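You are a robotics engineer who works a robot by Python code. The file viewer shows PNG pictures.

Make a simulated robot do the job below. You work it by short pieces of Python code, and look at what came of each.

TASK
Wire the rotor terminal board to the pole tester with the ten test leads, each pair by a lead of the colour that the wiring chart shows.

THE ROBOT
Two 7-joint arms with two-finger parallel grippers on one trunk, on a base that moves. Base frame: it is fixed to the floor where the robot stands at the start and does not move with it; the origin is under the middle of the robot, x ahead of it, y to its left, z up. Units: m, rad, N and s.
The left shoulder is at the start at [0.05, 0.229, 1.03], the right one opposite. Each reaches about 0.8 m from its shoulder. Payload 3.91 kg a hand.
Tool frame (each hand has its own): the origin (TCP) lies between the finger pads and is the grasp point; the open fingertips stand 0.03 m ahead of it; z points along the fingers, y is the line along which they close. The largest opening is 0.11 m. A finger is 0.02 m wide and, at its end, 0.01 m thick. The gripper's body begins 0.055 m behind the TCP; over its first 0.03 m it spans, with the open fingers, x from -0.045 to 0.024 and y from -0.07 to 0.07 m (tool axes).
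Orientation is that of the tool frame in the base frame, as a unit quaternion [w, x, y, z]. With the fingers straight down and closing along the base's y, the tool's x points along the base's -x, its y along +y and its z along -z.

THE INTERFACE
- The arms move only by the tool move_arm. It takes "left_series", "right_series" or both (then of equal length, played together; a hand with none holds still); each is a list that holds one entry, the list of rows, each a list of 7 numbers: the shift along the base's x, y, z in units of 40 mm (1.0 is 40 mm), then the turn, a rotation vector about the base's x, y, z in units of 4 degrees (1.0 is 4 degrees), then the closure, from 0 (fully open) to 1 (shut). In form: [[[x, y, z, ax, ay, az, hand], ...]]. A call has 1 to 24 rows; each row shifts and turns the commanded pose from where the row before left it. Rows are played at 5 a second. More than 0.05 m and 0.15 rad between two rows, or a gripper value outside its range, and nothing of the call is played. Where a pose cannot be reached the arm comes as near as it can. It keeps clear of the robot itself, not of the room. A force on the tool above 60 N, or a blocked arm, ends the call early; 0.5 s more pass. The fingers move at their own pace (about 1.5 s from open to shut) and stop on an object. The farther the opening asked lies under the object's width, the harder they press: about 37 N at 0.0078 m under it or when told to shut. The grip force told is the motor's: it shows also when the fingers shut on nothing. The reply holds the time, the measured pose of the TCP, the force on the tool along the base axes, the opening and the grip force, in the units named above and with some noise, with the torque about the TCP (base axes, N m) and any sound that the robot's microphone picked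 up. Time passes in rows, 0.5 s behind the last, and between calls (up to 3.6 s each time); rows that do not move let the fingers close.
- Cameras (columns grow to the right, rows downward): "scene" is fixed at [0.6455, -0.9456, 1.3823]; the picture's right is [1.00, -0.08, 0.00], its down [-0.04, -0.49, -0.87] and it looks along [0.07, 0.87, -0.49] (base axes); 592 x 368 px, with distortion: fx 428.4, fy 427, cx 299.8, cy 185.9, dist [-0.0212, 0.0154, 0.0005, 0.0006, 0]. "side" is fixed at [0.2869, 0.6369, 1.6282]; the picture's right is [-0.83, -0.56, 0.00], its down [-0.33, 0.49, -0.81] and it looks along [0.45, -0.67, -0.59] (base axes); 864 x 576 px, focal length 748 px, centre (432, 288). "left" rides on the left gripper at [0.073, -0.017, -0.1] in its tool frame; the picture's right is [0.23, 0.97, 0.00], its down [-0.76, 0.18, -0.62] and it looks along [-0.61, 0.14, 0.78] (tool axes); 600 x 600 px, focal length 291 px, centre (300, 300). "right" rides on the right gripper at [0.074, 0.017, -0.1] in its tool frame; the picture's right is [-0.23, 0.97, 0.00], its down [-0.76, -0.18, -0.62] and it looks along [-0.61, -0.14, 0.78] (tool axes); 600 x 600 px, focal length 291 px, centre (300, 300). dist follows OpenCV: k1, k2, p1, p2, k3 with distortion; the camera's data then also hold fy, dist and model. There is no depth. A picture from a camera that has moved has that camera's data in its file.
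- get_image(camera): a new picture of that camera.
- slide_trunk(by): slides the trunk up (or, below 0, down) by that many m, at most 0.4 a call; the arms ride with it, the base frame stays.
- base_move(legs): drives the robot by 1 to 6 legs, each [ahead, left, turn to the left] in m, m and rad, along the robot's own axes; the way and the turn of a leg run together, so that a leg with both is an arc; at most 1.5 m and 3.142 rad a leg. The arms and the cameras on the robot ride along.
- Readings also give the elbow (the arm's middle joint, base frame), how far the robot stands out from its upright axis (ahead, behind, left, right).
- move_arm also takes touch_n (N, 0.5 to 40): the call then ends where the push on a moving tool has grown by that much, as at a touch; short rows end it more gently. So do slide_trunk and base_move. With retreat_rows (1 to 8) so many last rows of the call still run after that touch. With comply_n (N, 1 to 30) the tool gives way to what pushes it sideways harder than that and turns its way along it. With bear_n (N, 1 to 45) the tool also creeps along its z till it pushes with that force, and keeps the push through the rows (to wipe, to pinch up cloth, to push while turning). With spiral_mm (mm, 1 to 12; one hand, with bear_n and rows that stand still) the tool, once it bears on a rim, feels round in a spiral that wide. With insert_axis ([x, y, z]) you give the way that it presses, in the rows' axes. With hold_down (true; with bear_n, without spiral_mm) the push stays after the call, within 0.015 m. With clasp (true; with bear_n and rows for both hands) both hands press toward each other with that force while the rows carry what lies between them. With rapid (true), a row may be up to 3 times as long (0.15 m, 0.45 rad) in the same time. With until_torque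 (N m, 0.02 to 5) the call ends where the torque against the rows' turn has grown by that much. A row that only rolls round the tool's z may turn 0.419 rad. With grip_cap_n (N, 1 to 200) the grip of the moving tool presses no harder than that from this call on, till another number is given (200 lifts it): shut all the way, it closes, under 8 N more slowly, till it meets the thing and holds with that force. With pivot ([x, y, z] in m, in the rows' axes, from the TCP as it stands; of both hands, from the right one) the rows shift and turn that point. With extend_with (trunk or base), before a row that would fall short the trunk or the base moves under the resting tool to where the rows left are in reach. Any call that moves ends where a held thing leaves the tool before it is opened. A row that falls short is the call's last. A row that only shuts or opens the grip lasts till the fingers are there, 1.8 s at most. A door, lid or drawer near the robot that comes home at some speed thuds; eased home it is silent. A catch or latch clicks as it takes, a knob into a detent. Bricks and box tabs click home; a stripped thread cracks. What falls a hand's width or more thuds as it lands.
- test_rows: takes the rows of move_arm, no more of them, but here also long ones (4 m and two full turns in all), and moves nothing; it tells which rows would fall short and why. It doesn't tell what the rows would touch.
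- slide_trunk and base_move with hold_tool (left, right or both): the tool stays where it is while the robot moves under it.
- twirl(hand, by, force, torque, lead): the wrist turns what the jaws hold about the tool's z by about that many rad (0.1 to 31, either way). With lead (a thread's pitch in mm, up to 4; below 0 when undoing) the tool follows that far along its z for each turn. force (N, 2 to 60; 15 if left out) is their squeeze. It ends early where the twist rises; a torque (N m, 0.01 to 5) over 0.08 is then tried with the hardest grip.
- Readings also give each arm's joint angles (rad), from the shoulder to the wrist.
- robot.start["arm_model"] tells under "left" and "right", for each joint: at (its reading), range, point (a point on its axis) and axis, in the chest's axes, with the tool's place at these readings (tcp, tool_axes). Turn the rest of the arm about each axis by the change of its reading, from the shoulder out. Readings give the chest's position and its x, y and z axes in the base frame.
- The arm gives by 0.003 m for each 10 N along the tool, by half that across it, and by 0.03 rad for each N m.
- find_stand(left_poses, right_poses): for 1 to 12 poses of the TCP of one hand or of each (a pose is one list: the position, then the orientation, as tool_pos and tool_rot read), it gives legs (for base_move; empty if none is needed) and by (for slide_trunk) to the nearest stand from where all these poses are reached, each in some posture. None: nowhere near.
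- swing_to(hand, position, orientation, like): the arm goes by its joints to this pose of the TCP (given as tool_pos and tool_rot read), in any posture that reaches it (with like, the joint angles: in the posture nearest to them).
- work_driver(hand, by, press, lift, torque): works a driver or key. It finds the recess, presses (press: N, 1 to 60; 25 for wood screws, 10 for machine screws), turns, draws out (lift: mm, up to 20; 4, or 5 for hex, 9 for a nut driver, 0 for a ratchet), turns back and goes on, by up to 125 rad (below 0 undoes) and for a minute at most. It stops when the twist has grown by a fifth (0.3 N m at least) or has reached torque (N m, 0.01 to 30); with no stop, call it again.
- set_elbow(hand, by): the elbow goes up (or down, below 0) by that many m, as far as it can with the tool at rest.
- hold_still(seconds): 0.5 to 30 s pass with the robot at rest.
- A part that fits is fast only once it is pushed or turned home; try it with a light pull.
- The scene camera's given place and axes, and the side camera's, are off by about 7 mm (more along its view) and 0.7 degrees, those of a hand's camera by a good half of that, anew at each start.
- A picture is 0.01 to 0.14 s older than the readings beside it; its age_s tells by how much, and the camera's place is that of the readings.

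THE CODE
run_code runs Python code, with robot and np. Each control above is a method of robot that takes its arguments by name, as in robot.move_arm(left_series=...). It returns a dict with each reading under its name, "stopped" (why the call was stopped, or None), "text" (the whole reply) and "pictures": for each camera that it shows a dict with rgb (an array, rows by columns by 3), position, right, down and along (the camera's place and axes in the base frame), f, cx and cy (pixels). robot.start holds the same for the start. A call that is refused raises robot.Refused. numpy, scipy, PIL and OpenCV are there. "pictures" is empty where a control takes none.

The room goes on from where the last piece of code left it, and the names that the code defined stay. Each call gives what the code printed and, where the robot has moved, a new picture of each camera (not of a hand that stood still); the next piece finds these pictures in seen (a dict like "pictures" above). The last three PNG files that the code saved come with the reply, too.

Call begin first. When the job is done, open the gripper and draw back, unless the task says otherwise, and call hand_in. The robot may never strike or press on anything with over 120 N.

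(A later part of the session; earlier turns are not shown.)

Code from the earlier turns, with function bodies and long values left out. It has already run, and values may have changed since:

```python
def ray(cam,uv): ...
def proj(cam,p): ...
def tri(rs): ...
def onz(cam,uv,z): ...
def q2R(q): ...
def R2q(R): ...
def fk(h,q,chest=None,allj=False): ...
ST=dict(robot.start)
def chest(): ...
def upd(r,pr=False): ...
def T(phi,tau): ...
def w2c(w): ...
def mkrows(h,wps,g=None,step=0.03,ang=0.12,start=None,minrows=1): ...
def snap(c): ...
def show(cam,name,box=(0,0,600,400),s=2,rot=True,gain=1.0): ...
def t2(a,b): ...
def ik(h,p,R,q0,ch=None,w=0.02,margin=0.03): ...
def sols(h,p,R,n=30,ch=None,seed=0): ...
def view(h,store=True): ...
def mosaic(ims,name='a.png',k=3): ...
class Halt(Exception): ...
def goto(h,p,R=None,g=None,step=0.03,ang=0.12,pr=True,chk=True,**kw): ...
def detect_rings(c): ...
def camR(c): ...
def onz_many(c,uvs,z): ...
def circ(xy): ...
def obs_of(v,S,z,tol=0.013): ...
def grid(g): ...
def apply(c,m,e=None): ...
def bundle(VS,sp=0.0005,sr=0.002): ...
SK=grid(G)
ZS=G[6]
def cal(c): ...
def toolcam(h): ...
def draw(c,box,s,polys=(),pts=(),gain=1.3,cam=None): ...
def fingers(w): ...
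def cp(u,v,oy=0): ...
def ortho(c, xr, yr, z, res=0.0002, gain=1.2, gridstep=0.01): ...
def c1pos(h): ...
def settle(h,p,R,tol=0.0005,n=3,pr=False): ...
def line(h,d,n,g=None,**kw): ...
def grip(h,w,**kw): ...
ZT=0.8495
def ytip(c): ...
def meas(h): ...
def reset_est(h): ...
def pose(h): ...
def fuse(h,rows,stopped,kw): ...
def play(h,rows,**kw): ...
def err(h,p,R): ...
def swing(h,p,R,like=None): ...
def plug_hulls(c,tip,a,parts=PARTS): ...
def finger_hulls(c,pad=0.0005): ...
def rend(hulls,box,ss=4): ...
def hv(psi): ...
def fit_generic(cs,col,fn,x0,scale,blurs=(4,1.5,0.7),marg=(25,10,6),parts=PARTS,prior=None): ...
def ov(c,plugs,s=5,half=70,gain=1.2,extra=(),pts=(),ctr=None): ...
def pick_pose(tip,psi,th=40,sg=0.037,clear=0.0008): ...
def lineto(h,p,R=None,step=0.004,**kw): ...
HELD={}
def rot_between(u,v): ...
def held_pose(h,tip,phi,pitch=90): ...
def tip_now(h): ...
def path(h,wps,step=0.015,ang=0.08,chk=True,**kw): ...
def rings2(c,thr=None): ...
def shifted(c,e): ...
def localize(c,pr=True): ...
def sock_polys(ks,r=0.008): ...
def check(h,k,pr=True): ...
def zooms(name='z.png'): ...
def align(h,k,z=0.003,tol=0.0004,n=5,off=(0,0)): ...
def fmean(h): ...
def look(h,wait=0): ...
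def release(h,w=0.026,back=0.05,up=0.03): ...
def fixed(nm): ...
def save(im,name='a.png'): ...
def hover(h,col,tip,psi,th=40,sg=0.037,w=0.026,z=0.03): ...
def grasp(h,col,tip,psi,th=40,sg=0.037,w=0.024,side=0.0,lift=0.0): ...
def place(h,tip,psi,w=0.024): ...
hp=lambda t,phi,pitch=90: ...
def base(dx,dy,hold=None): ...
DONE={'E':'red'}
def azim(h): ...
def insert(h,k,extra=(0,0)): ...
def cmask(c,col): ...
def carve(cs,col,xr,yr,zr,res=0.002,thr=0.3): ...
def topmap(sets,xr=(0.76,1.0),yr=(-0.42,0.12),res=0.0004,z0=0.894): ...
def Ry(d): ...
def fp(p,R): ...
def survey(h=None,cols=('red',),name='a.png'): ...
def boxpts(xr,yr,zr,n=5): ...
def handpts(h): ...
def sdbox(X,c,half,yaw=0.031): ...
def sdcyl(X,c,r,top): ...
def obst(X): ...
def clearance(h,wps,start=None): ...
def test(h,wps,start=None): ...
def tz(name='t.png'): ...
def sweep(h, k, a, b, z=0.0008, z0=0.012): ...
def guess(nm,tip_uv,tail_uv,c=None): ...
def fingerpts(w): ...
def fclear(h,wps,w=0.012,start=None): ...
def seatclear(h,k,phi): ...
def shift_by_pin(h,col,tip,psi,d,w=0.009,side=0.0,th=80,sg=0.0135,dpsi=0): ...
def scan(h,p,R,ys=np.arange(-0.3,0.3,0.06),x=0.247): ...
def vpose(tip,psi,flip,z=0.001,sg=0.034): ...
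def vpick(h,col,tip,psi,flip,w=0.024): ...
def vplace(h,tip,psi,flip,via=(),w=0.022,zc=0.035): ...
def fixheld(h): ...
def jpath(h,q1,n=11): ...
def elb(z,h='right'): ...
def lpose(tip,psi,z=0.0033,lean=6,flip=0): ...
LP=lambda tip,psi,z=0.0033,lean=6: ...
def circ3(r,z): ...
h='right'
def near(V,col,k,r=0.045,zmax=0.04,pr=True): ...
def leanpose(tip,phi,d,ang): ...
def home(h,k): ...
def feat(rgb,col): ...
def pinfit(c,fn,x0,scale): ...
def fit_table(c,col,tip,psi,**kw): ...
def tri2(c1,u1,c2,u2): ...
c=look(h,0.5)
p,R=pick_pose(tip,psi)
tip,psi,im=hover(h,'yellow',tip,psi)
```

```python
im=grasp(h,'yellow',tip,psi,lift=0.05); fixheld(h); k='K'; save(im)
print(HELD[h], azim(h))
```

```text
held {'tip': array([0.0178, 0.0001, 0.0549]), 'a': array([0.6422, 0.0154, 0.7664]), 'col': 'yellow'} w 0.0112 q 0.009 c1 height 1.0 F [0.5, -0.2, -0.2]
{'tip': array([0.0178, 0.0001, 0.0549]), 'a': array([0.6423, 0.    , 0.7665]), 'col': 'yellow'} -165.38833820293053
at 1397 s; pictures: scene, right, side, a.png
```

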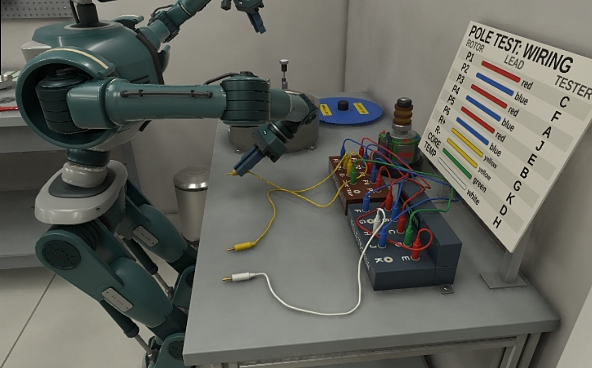

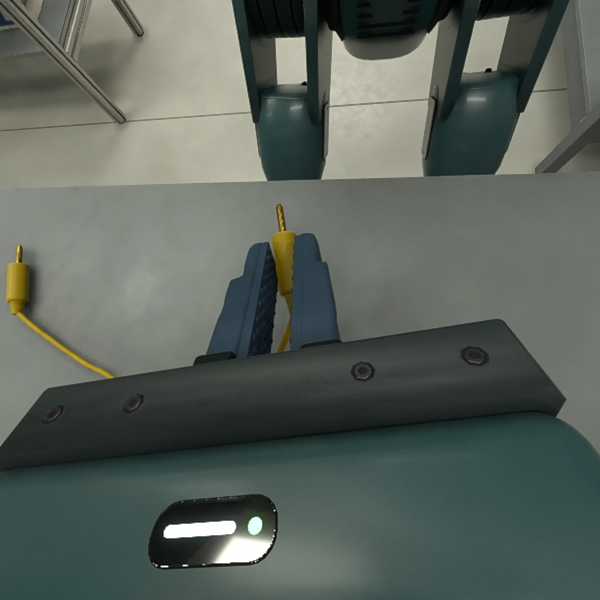

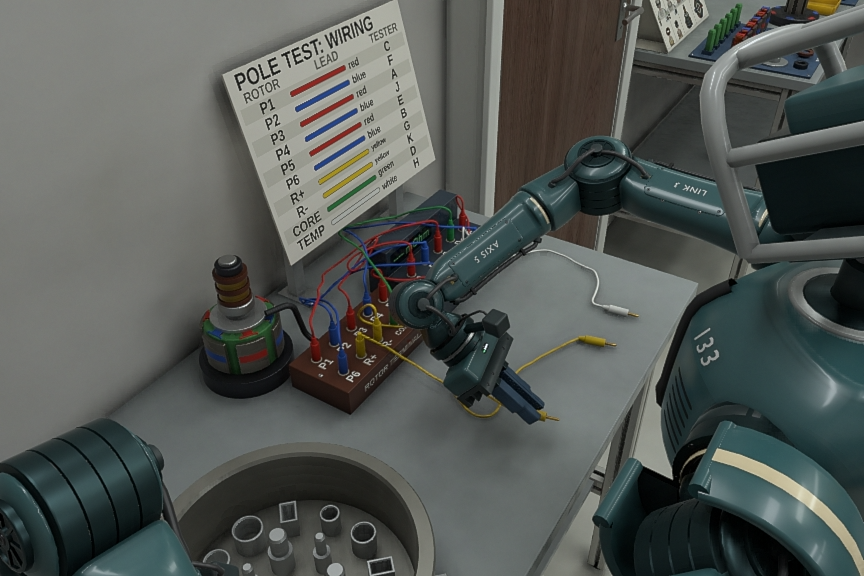

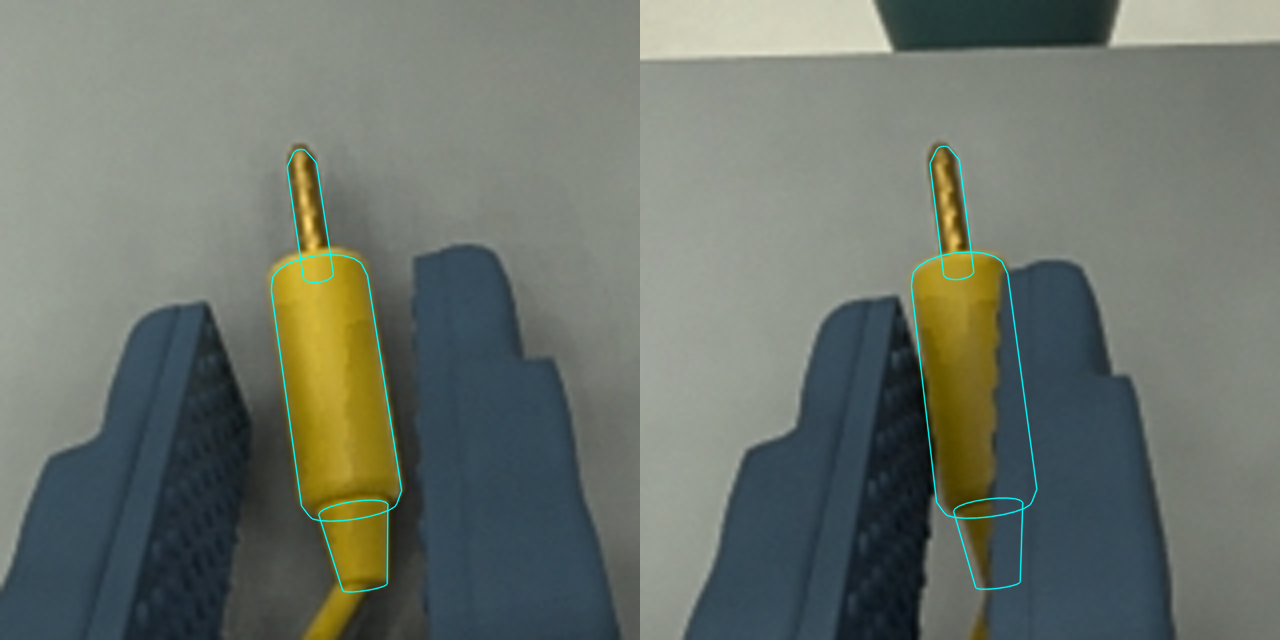

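```python
print({k:(v.round(4)) for k,v in SK.items()}); print(DONE)
save(zooms()) if False else None
```

```text
{'P1': array([0.8899, 0.0623, 0.8939]), 'P2': array([0.8912, 0.0202, 0.8939]), 'P3': array([ 0.8925, -0.0219,  0.8939]), 'P4': array([ 0.8938, -0.064 ,  0.8939]), 'P5': array([ 0.8951, -0.1061,  0.8939]), 'P6': array([0.8398, 0.0608, 0.8939]), 'Rp': array([0.8411, 0.0187, 0.8939]), 'Rm': array([ 0.8424, -0.0234,  0.8939]), 'CORE': array([ 0.8437, -0.0655,  0.8939]), 'TEMP': array([ 0.845 , -0.1076,  0.8939]), 'A': array([ 0.8977, -0.1883,  0.8939]), 'B': array([ 0.899 , -0.2304,  0.8939]), 'C': array([ 0.9003, -0.2725,  0.8939]), 'D': array([ 0.9016, -0.3146,  0.8939]), 'E': array([ 0.9029, -0.3567,  0.8939]), 'F': array([ 0.8476, -0.1898,  0.8939]), 'G': array([ 0.8489, -0.2319,  0.8939]), 'H': array([ 0.8503, -0.274 ,  0.8939]), 'J': array([ 0.8516, -0.3161,  0.8939]), 'K': array([ 0.8529, -0.3582,  0.8939])}
{'E': 'red', 'P5': 'red', 'P2': 'blue', 'F': 'blue', 'P3': 'red', 'A': 'red', 'P1': 'red', 'C': 'red', 'P6': 'blue', 'B': 'blue', 'P4': 'blue', 'CORE': 'green', 'D': 'green', 'J': 'blue', 'H': 'white', 'Rm': 'yellow', 'Rp': 'yellow'}
at 1397 s; pictures: none, as the robot has not moved
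```

```python
HELD[h]['tip']=HELD[h]['tip']-0.0004*HELD[h]['a']
W=[hp([0.58,-0.02,1.0],14,20),hp([0.68,-0.03,1.10],8,55),hp([0.80,-0.04,1.17],0,90)]
print(test(h,W))
path(h,W,step=0.015)
print(ST[h+'_elbow'])
zooms()
```

```text
every row is in reach
right at [ 0.7768 -0.0405  1.2214] q [2.307, 0.438, -1.815, 1.646, -1.56, 1.339, -1.937] F [-0.1, -0.8, 0.1] w 0.0118
[0.5139, -0.3046, 1.341]
at 1403 s; pictures: scene, right, side, z.png
```

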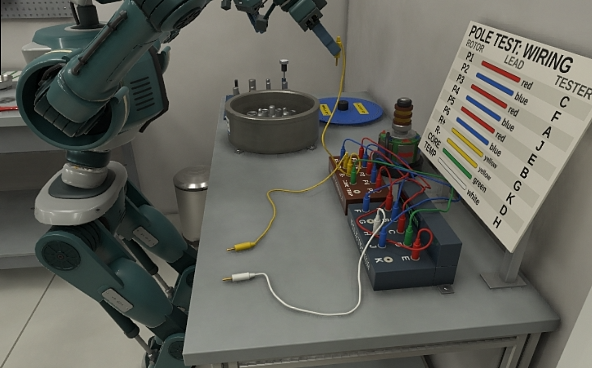

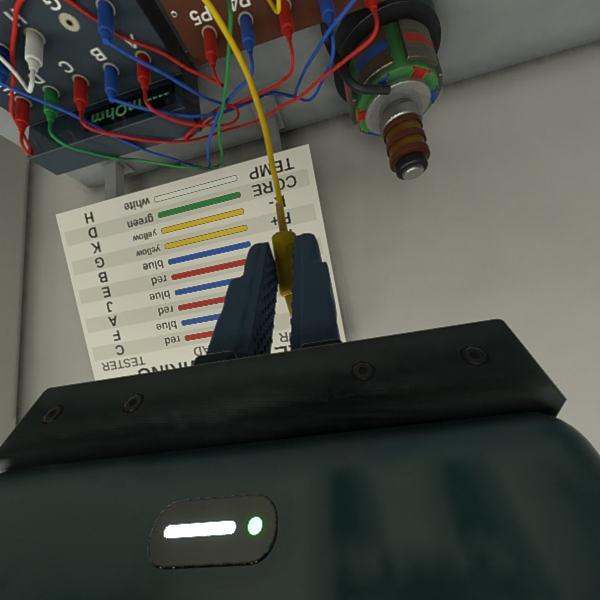

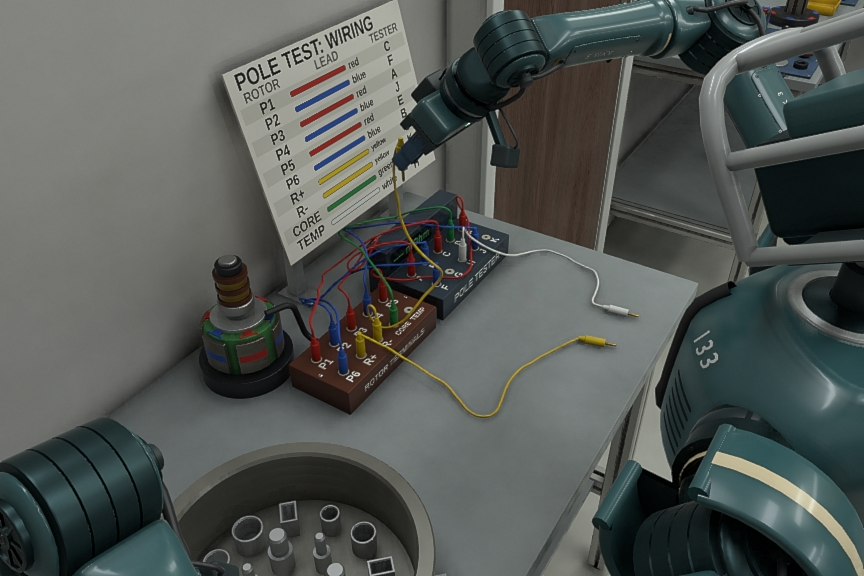

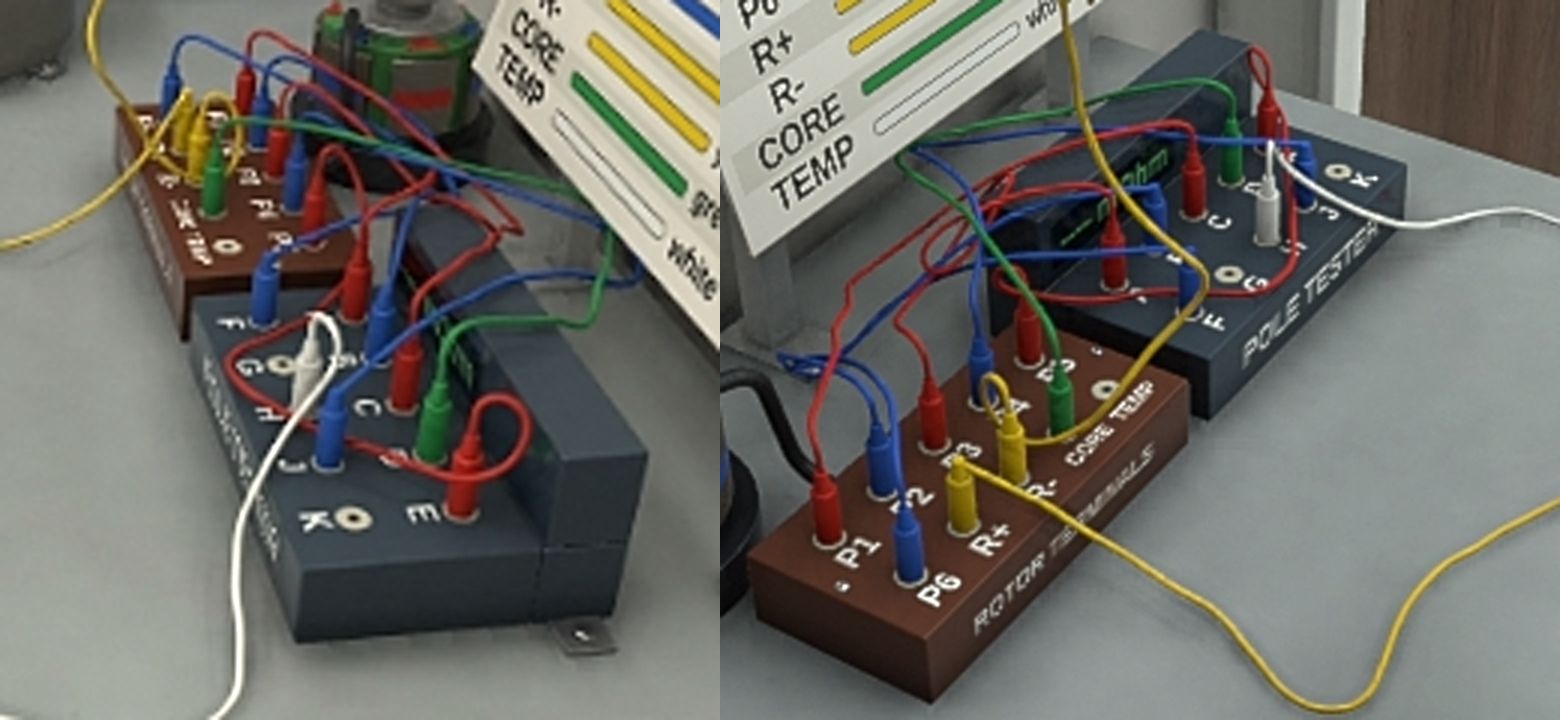

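```python
W=[hp([0.86,-0.035,1.22],0,90),hp([0.90,-0.04,1.235],0,90)]
print(test(h,W))
path(h,W,step=0.01,touch_n=3)
print(ST[h+'_elbow'])
zooms()
```

```text
every row is in reach
right at [ 0.8786 -0.0397  1.2883] q [2.227, 0.178, -1.782, 0.941, -1.477, 1.37, -2.382] F [-0.4, -0.2, -1.1] w 0.0118
[0.5447, -0.2289, 1.331]
at 1408 s; pictures: scene, right, side, z.png
```

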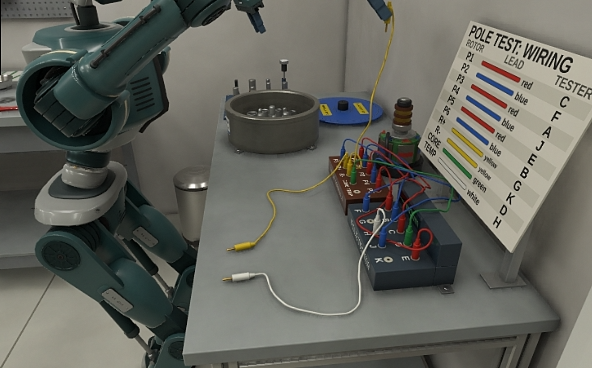

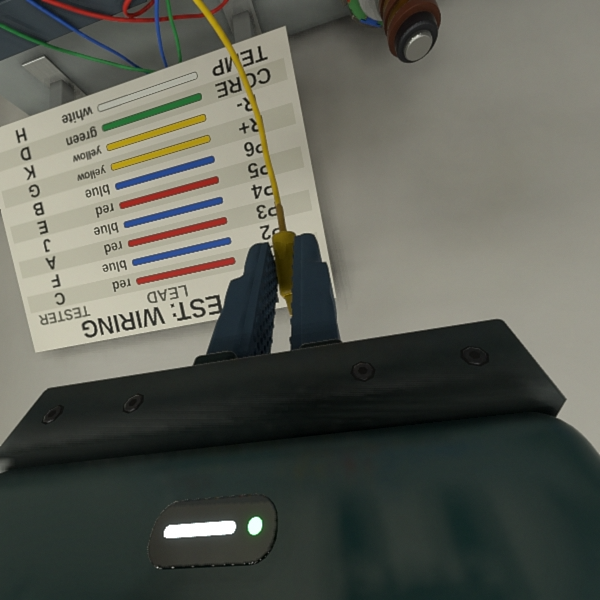

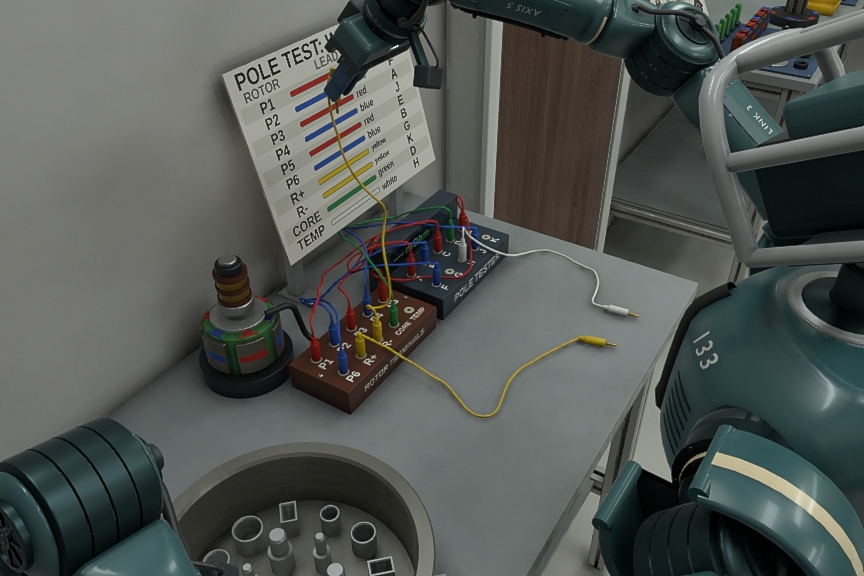

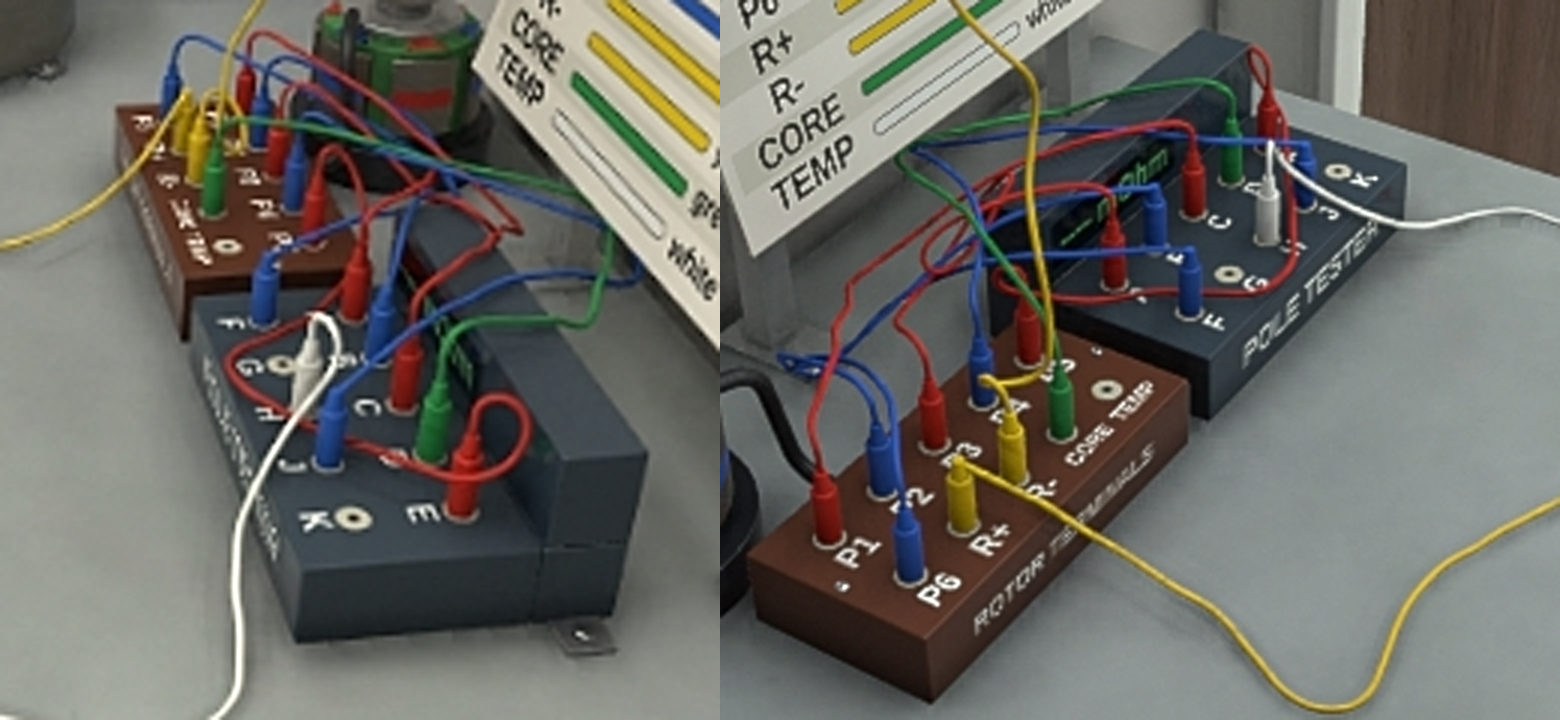

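```python
W=[hp([0.925,-0.12,1.20],0,90),hp([0.93,-0.22,1.14],0,90)]
print(test(h,W))
path(h,W,step=0.01,touch_n=3)
print(ST[h+'_elbow'])
zooms()
```

```text
every row is in reach
right at [ 0.9086 -0.2203  1.1932] q [2.103, 0.621, -1.859, 1.19, -1.553, 1.169, -2.555] F [0.0, 0.0, -0.7] w 0.0118
[0.5286, -0.3577, 1.2767]
at 1417 s; pictures: scene, right, side, z.png
```

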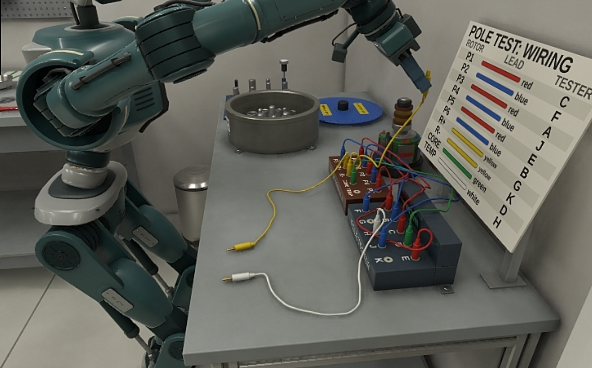

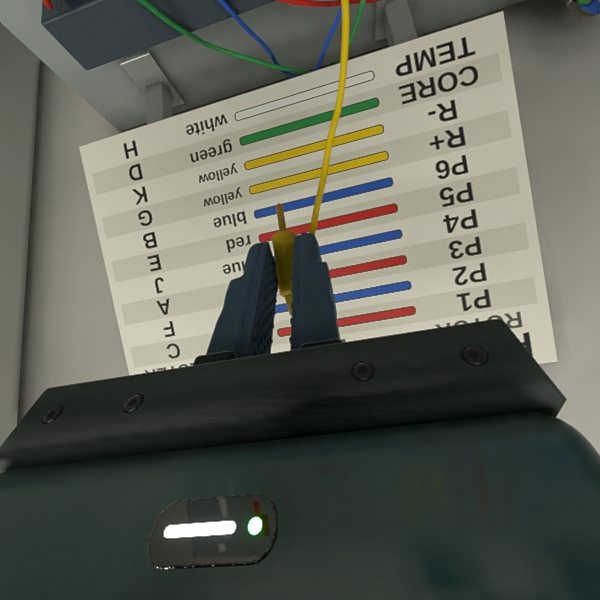

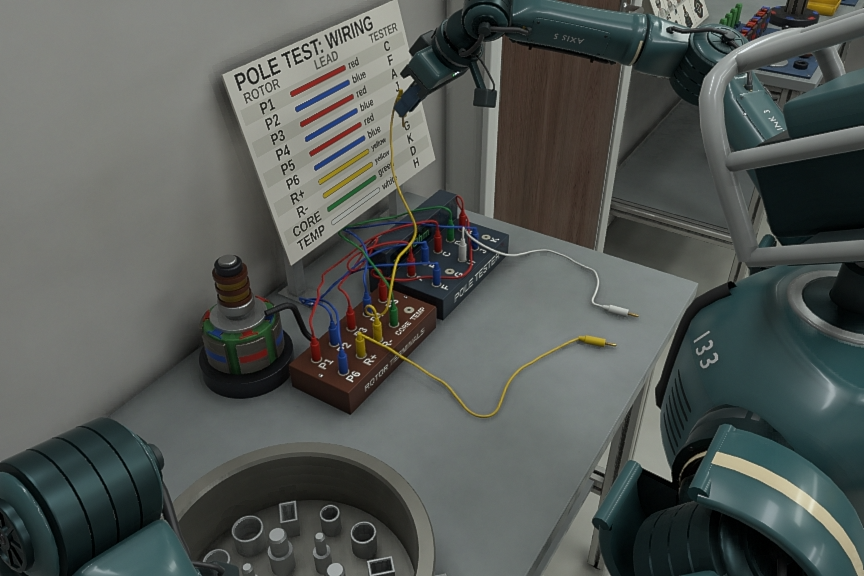

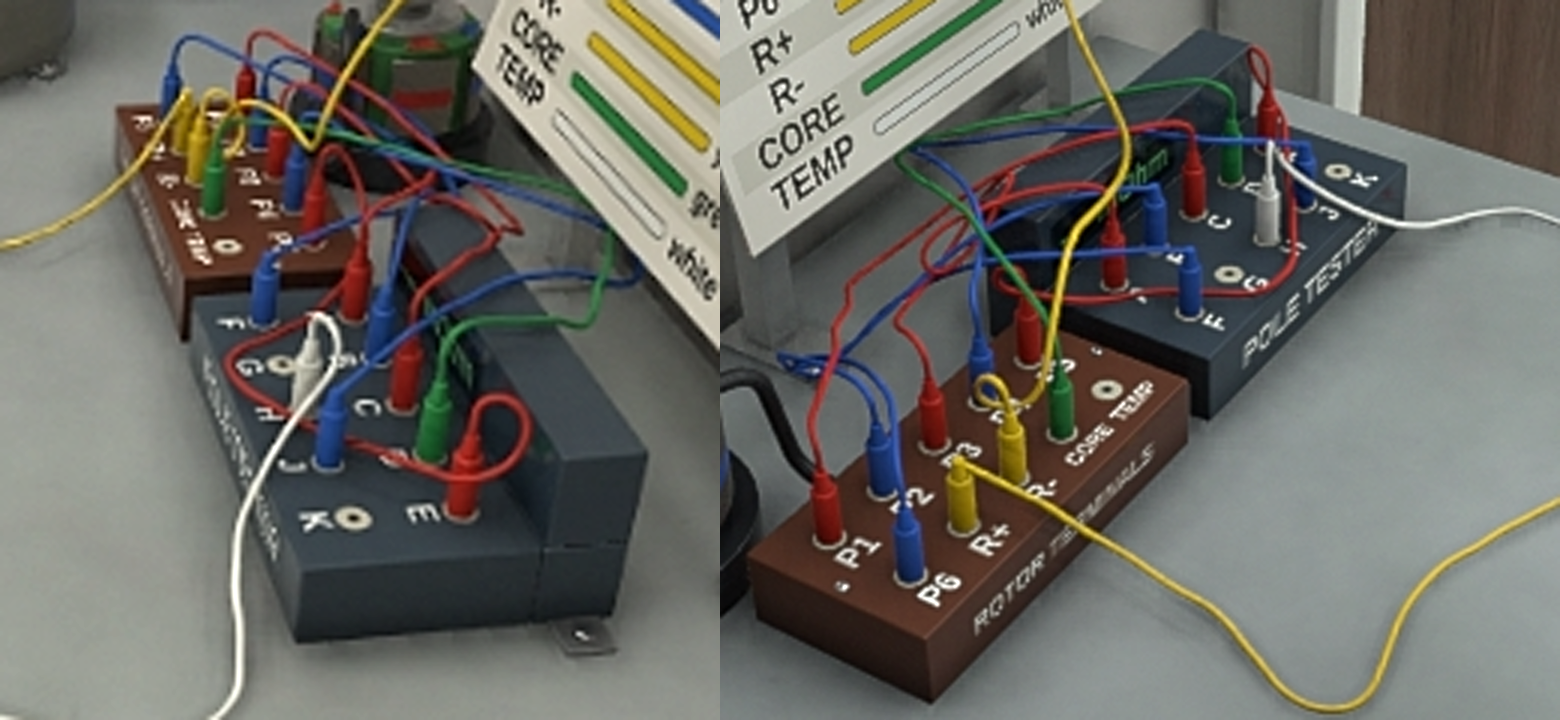

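```python
W=[hp([0.935,-0.29,1.07],0,90),hp([0.925,-0.335,1.02],0,90)]
print(test(h,W))
path(h,W,step=0.01,touch_n=3)
zooms('z0.png')
W=[hp([0.88,-0.358,1.00],0,90),hp(SK['K']+[0,0,0.085],0,90)]
path(h,W,step=0.01,touch_n=3)
print(ST[h+'_elbow'], seatclear(h,'K',0))
zooms()
```

```text
every row is in reach
right at [ 0.9035 -0.3348  1.0746] q [1.936, 0.902, -1.927, 1.306, -1.632, 0.922, -2.677] F [-0.1, 0.3, -0.1] w 0.0118
right at [ 0.8307 -0.3578  1.032 ] q [1.939, 1.168, -1.963, 1.648, -1.801, 0.895, -2.553] F [-0.5, 0.5, -0.6] w 0.0118
[0.4315, -0.471, 1.1935] ((0.0093, 'J', 0), (0.0585, 'plugJ', 0))
at 1428 s; pictures: scene, right, side, z0.png, z.png
```

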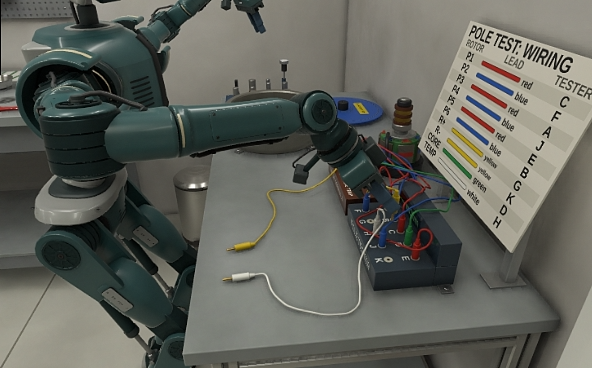

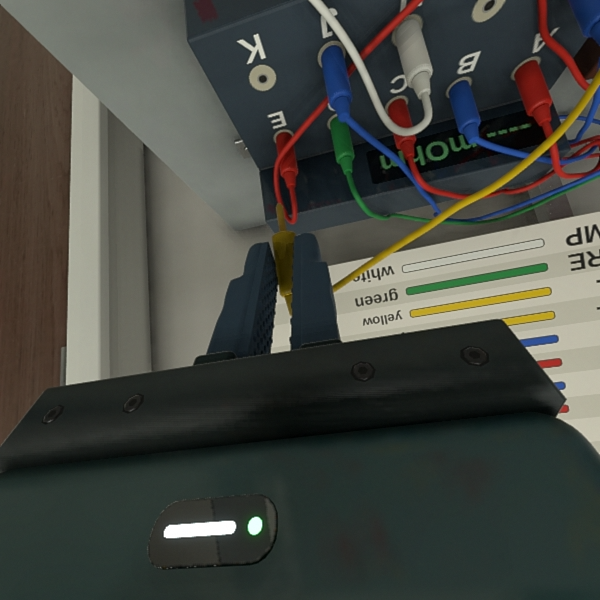

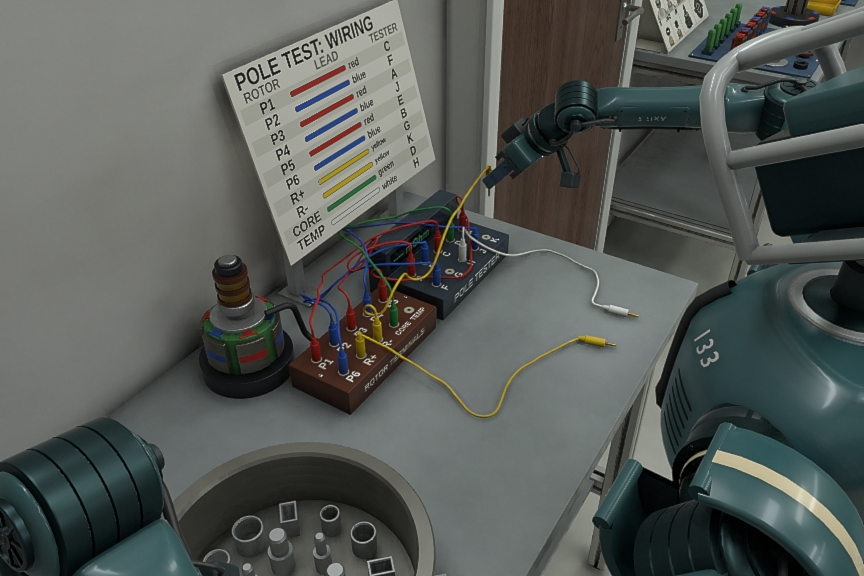

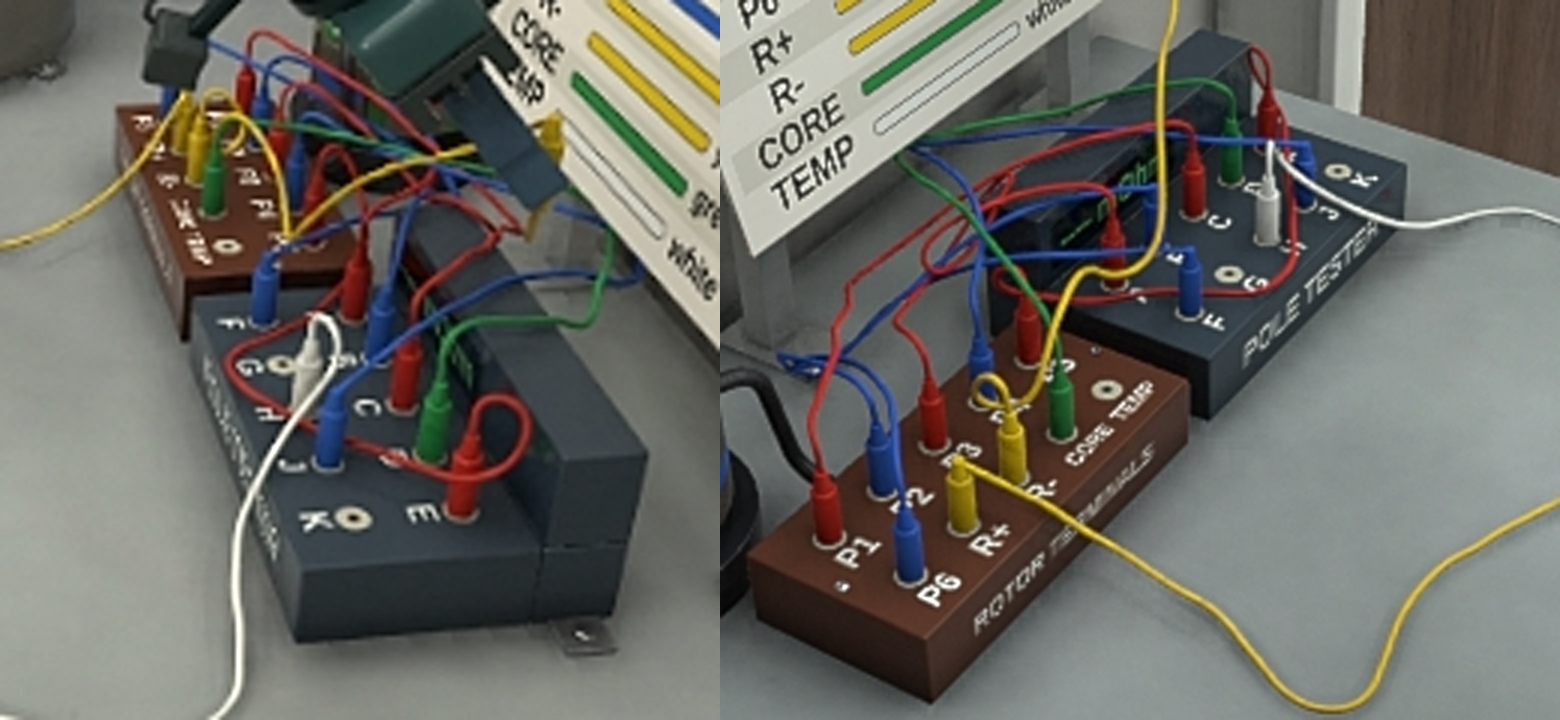

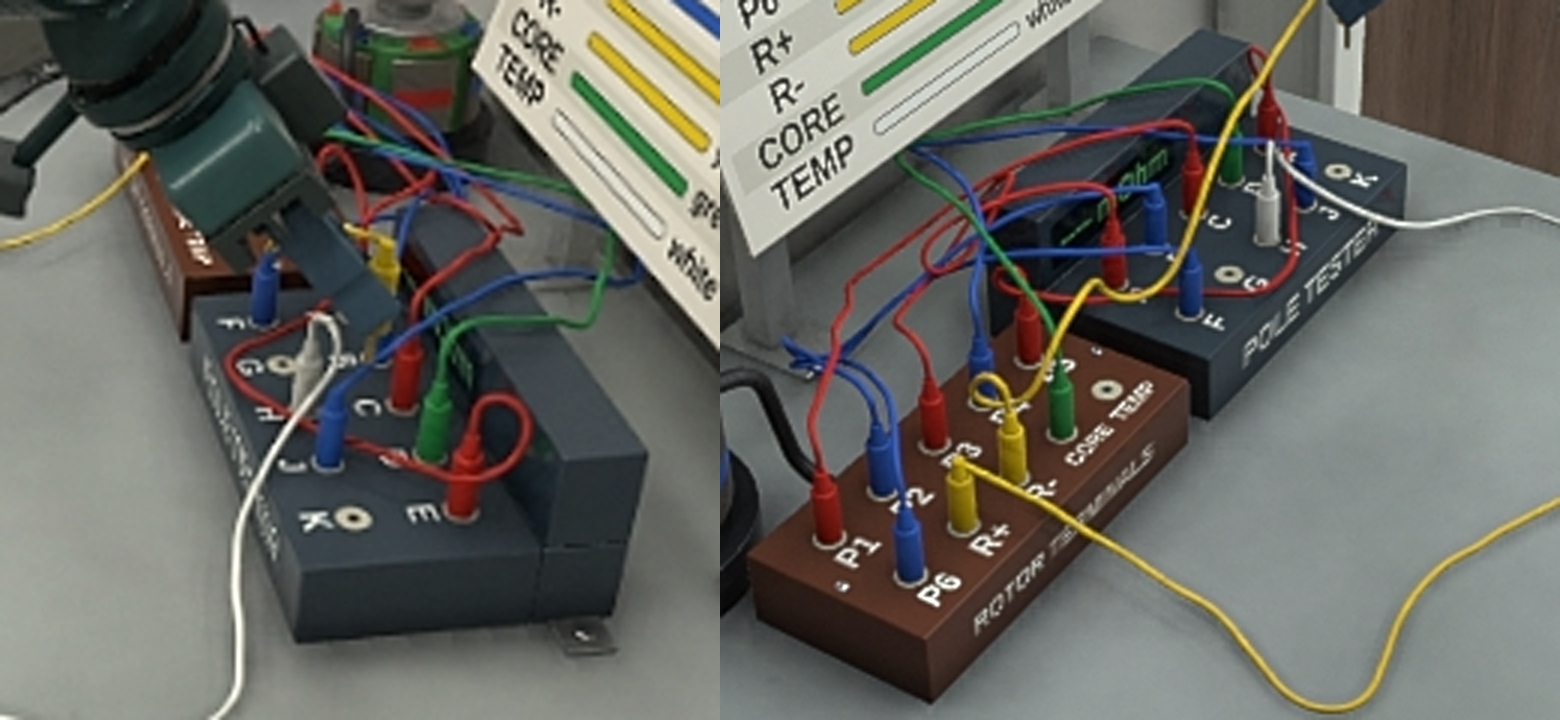

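```python
V=[localize(look(h,0.5))[0],fixed('scene'),fixed('side')]
X=carve([V[0],V[2]],'yellow',(0.82,0.93),(-0.34,-0.04),(ZS+0.001,ZS+0.18),res=0.002,thr=0.4)
for y0 in np.arange(-0.34,-0.04,0.015):
    m=(X[:,1]>=y0)&(X[:,1]<y0+0.004)
    if m.any(): print(np.median(X[m],0).round(3),m.sum(),np.ptp(X[m],axis=0).round(3))
```

```text
loc ['K'] d mm [ 0.4 -1.1  0.4] deg [-0.02 -0.01 -0.  ] rms px 0.02
[ 0.854 -0.338  1.027] 230 [0.04  0.002 0.054]
[ 0.85  -0.322  1.025] 38 [0.034 0.002 0.042]
[ 0.826 -0.308  1.059] 95 [0.04  0.002 0.056]
[ 0.831 -0.293  1.051] 72 [0.04  0.002 0.062]
[ 0.828 -0.28   1.051] 65 [0.074 0.002 0.132]
[ 0.852 -0.263  0.999] 48 [0.044 0.002 0.074]
[ 0.85  -0.248  0.993] 57 [0.04  0.002 0.07 ]
[ 0.826 -0.232  1.031] 135 [0.044 0.002 0.092]
[ 0.834 -0.218  1.015] 241 [0.036 0.002 0.076]
[ 0.836 -0.202  0.995] 411 [0.032 0.002 0.086]
[ 0.836 -0.19   0.981] 473 [0.034 0.002 0.108]
[ 0.834 -0.174  0.965] 469 [0.046 0.002 0.114]
[ 0.844 -0.158  0.931] 514 [0.072 0.002 0.102]
[ 0.866 -0.142  0.929] 602 [0.108 0.002 0.088]
[ 0.872 -0.13   0.935] 659 [0.108 0.002 0.076]
[ 0.866 -0.114  0.937] 649 [0.094 0.002 0.074]
[ 0.862 -0.1    0.945] 641 [0.106 0.002 0.086]
[ 0.856 -0.082  0.949] 681 [0.092 0.002 0.1  ]
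[ 0.854 -0.07   0.941] 766 [0.086 0.002 0.112]
[ 0.854 -0.054  0.927] 878 [0.076 0.002 0.126]
[ 0.85  -0.04   0.929] 445 [0.064 0.    0.136]
at 1429 s; pictures: scene, side
```

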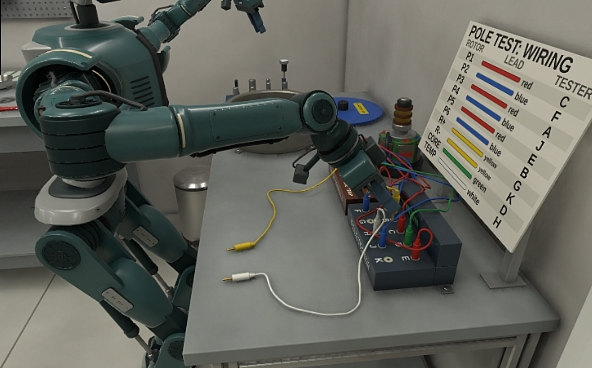

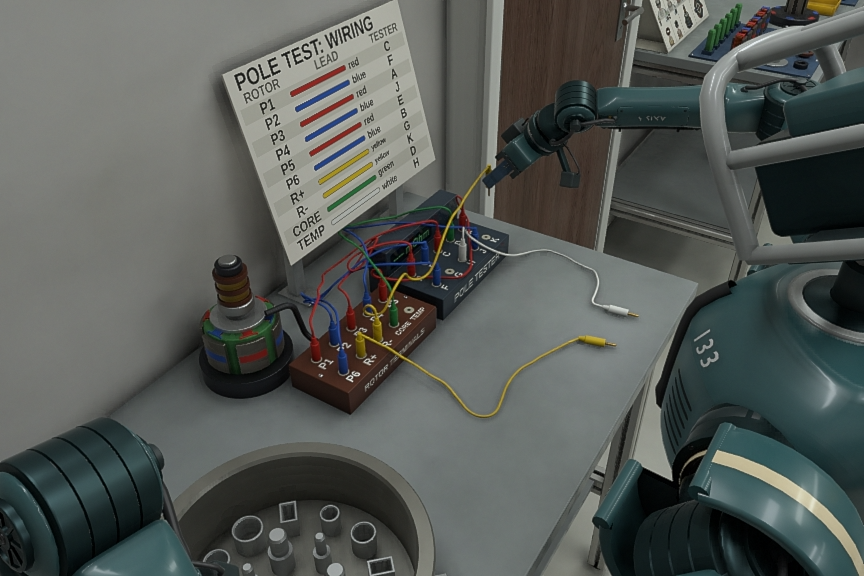

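```python
W=[hp([0.88,-0.36,1.02],0,90),hp([0.94,-0.37,1.05],0,90),hp([0.955,-0.395,1.04],0,90)]
print(test(h,W))
path(h,W,step=0.008,touch_n=2.5)
zooms('z0.png')
```

```text
every row is in reach
right at [ 0.9341 -0.3952  1.0932] q [1.871, 0.829, -1.819, 0.948, -1.477, 0.974, -3.014] F [0.3, -0.3, -0.1] w 0.0118
at 1435 s; pictures: scene, right, side, z0.png
```

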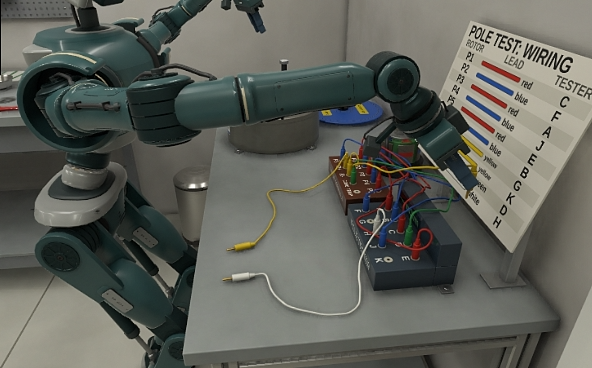

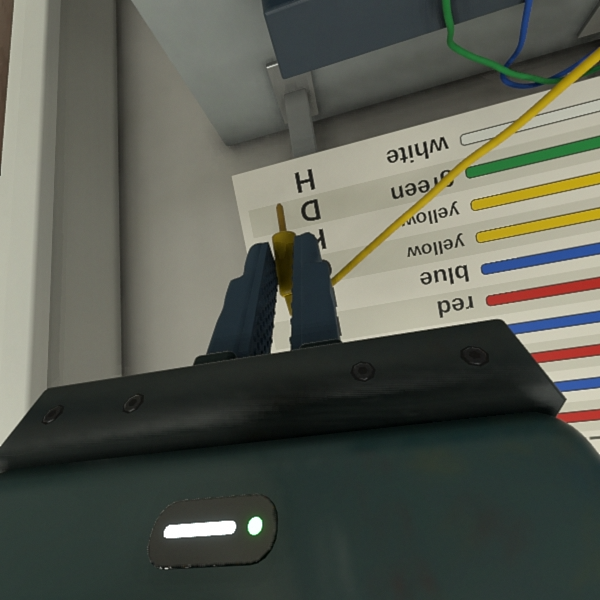

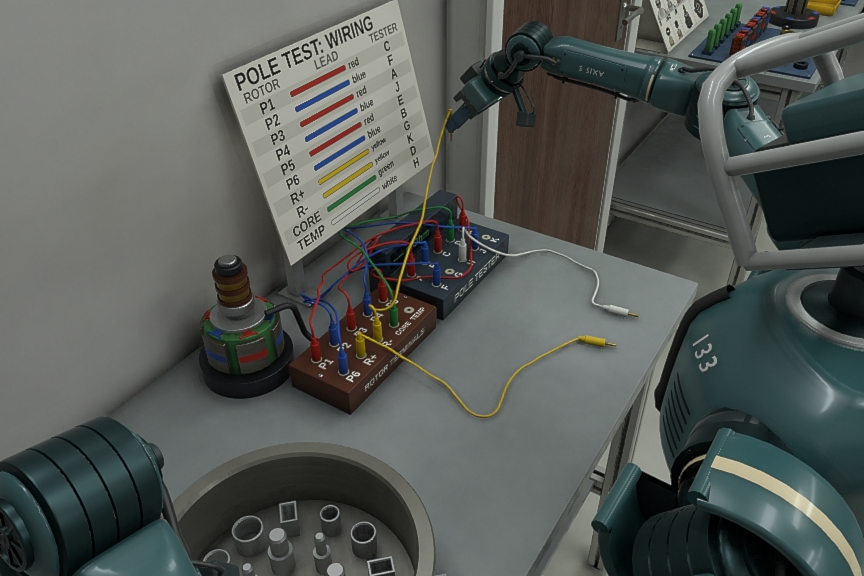

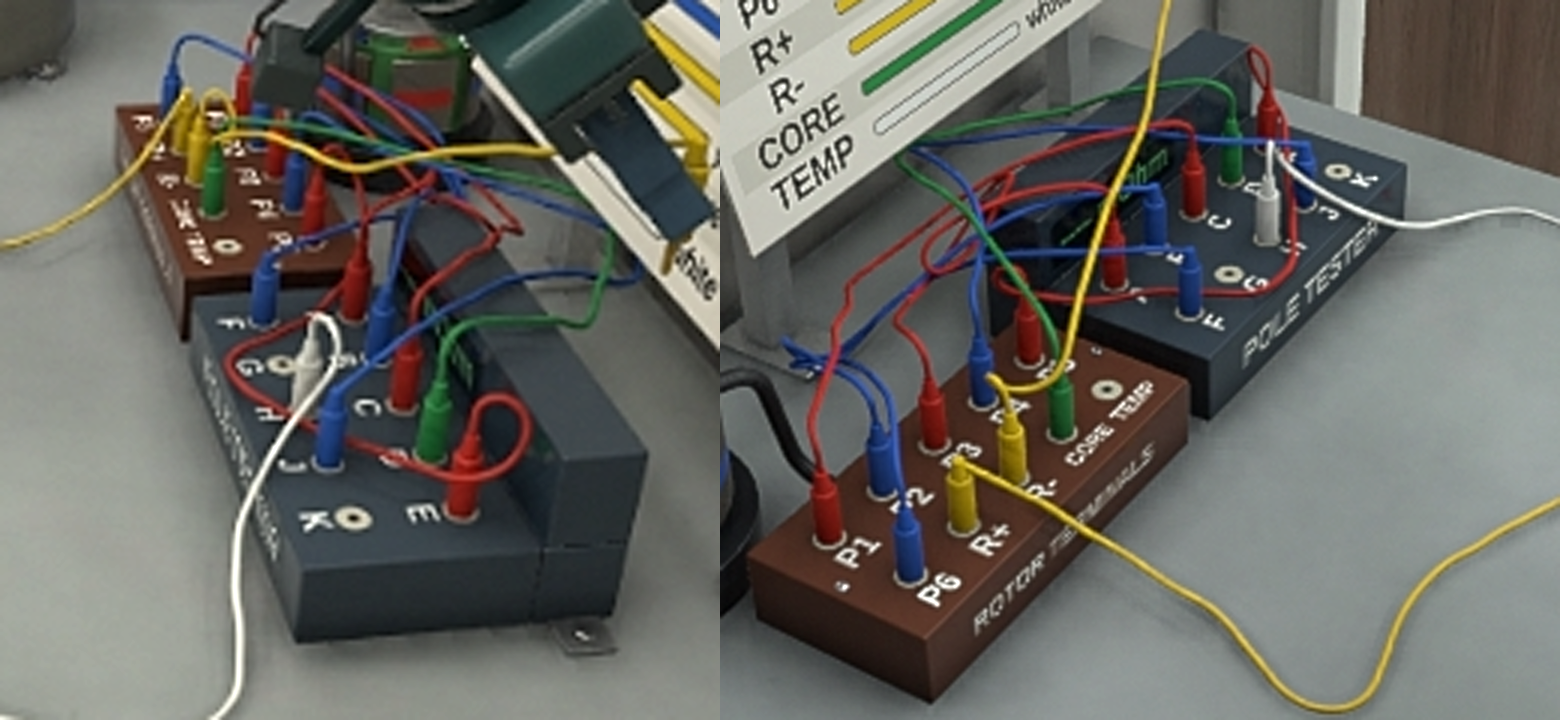

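```python
W=[hp([0.88,-0.36,1.06],0,90),hp([0.80,-0.35,1.06],0,90),hp([0.745,-0.32,1.03],0,90),hp([0.74,-0.29,0.97],0,90)]
print(test(h,W))
path(h,W,step=0.01,touch_n=3)
print(ST[h+'_elbow'])
zooms('z0.png')
```

```text
every row is in reach
right at [ 0.7187 -0.2901  1.0228] q [1.962, 1.367, -1.916, 2.185, -2.028, 1.101, -2.197] F [-0.7, 0.6, -0.4] w 0.0118
[0.3785, -0.4933, 1.1701]
at 1448 s; pictures: scene, right, side, z0.png
```

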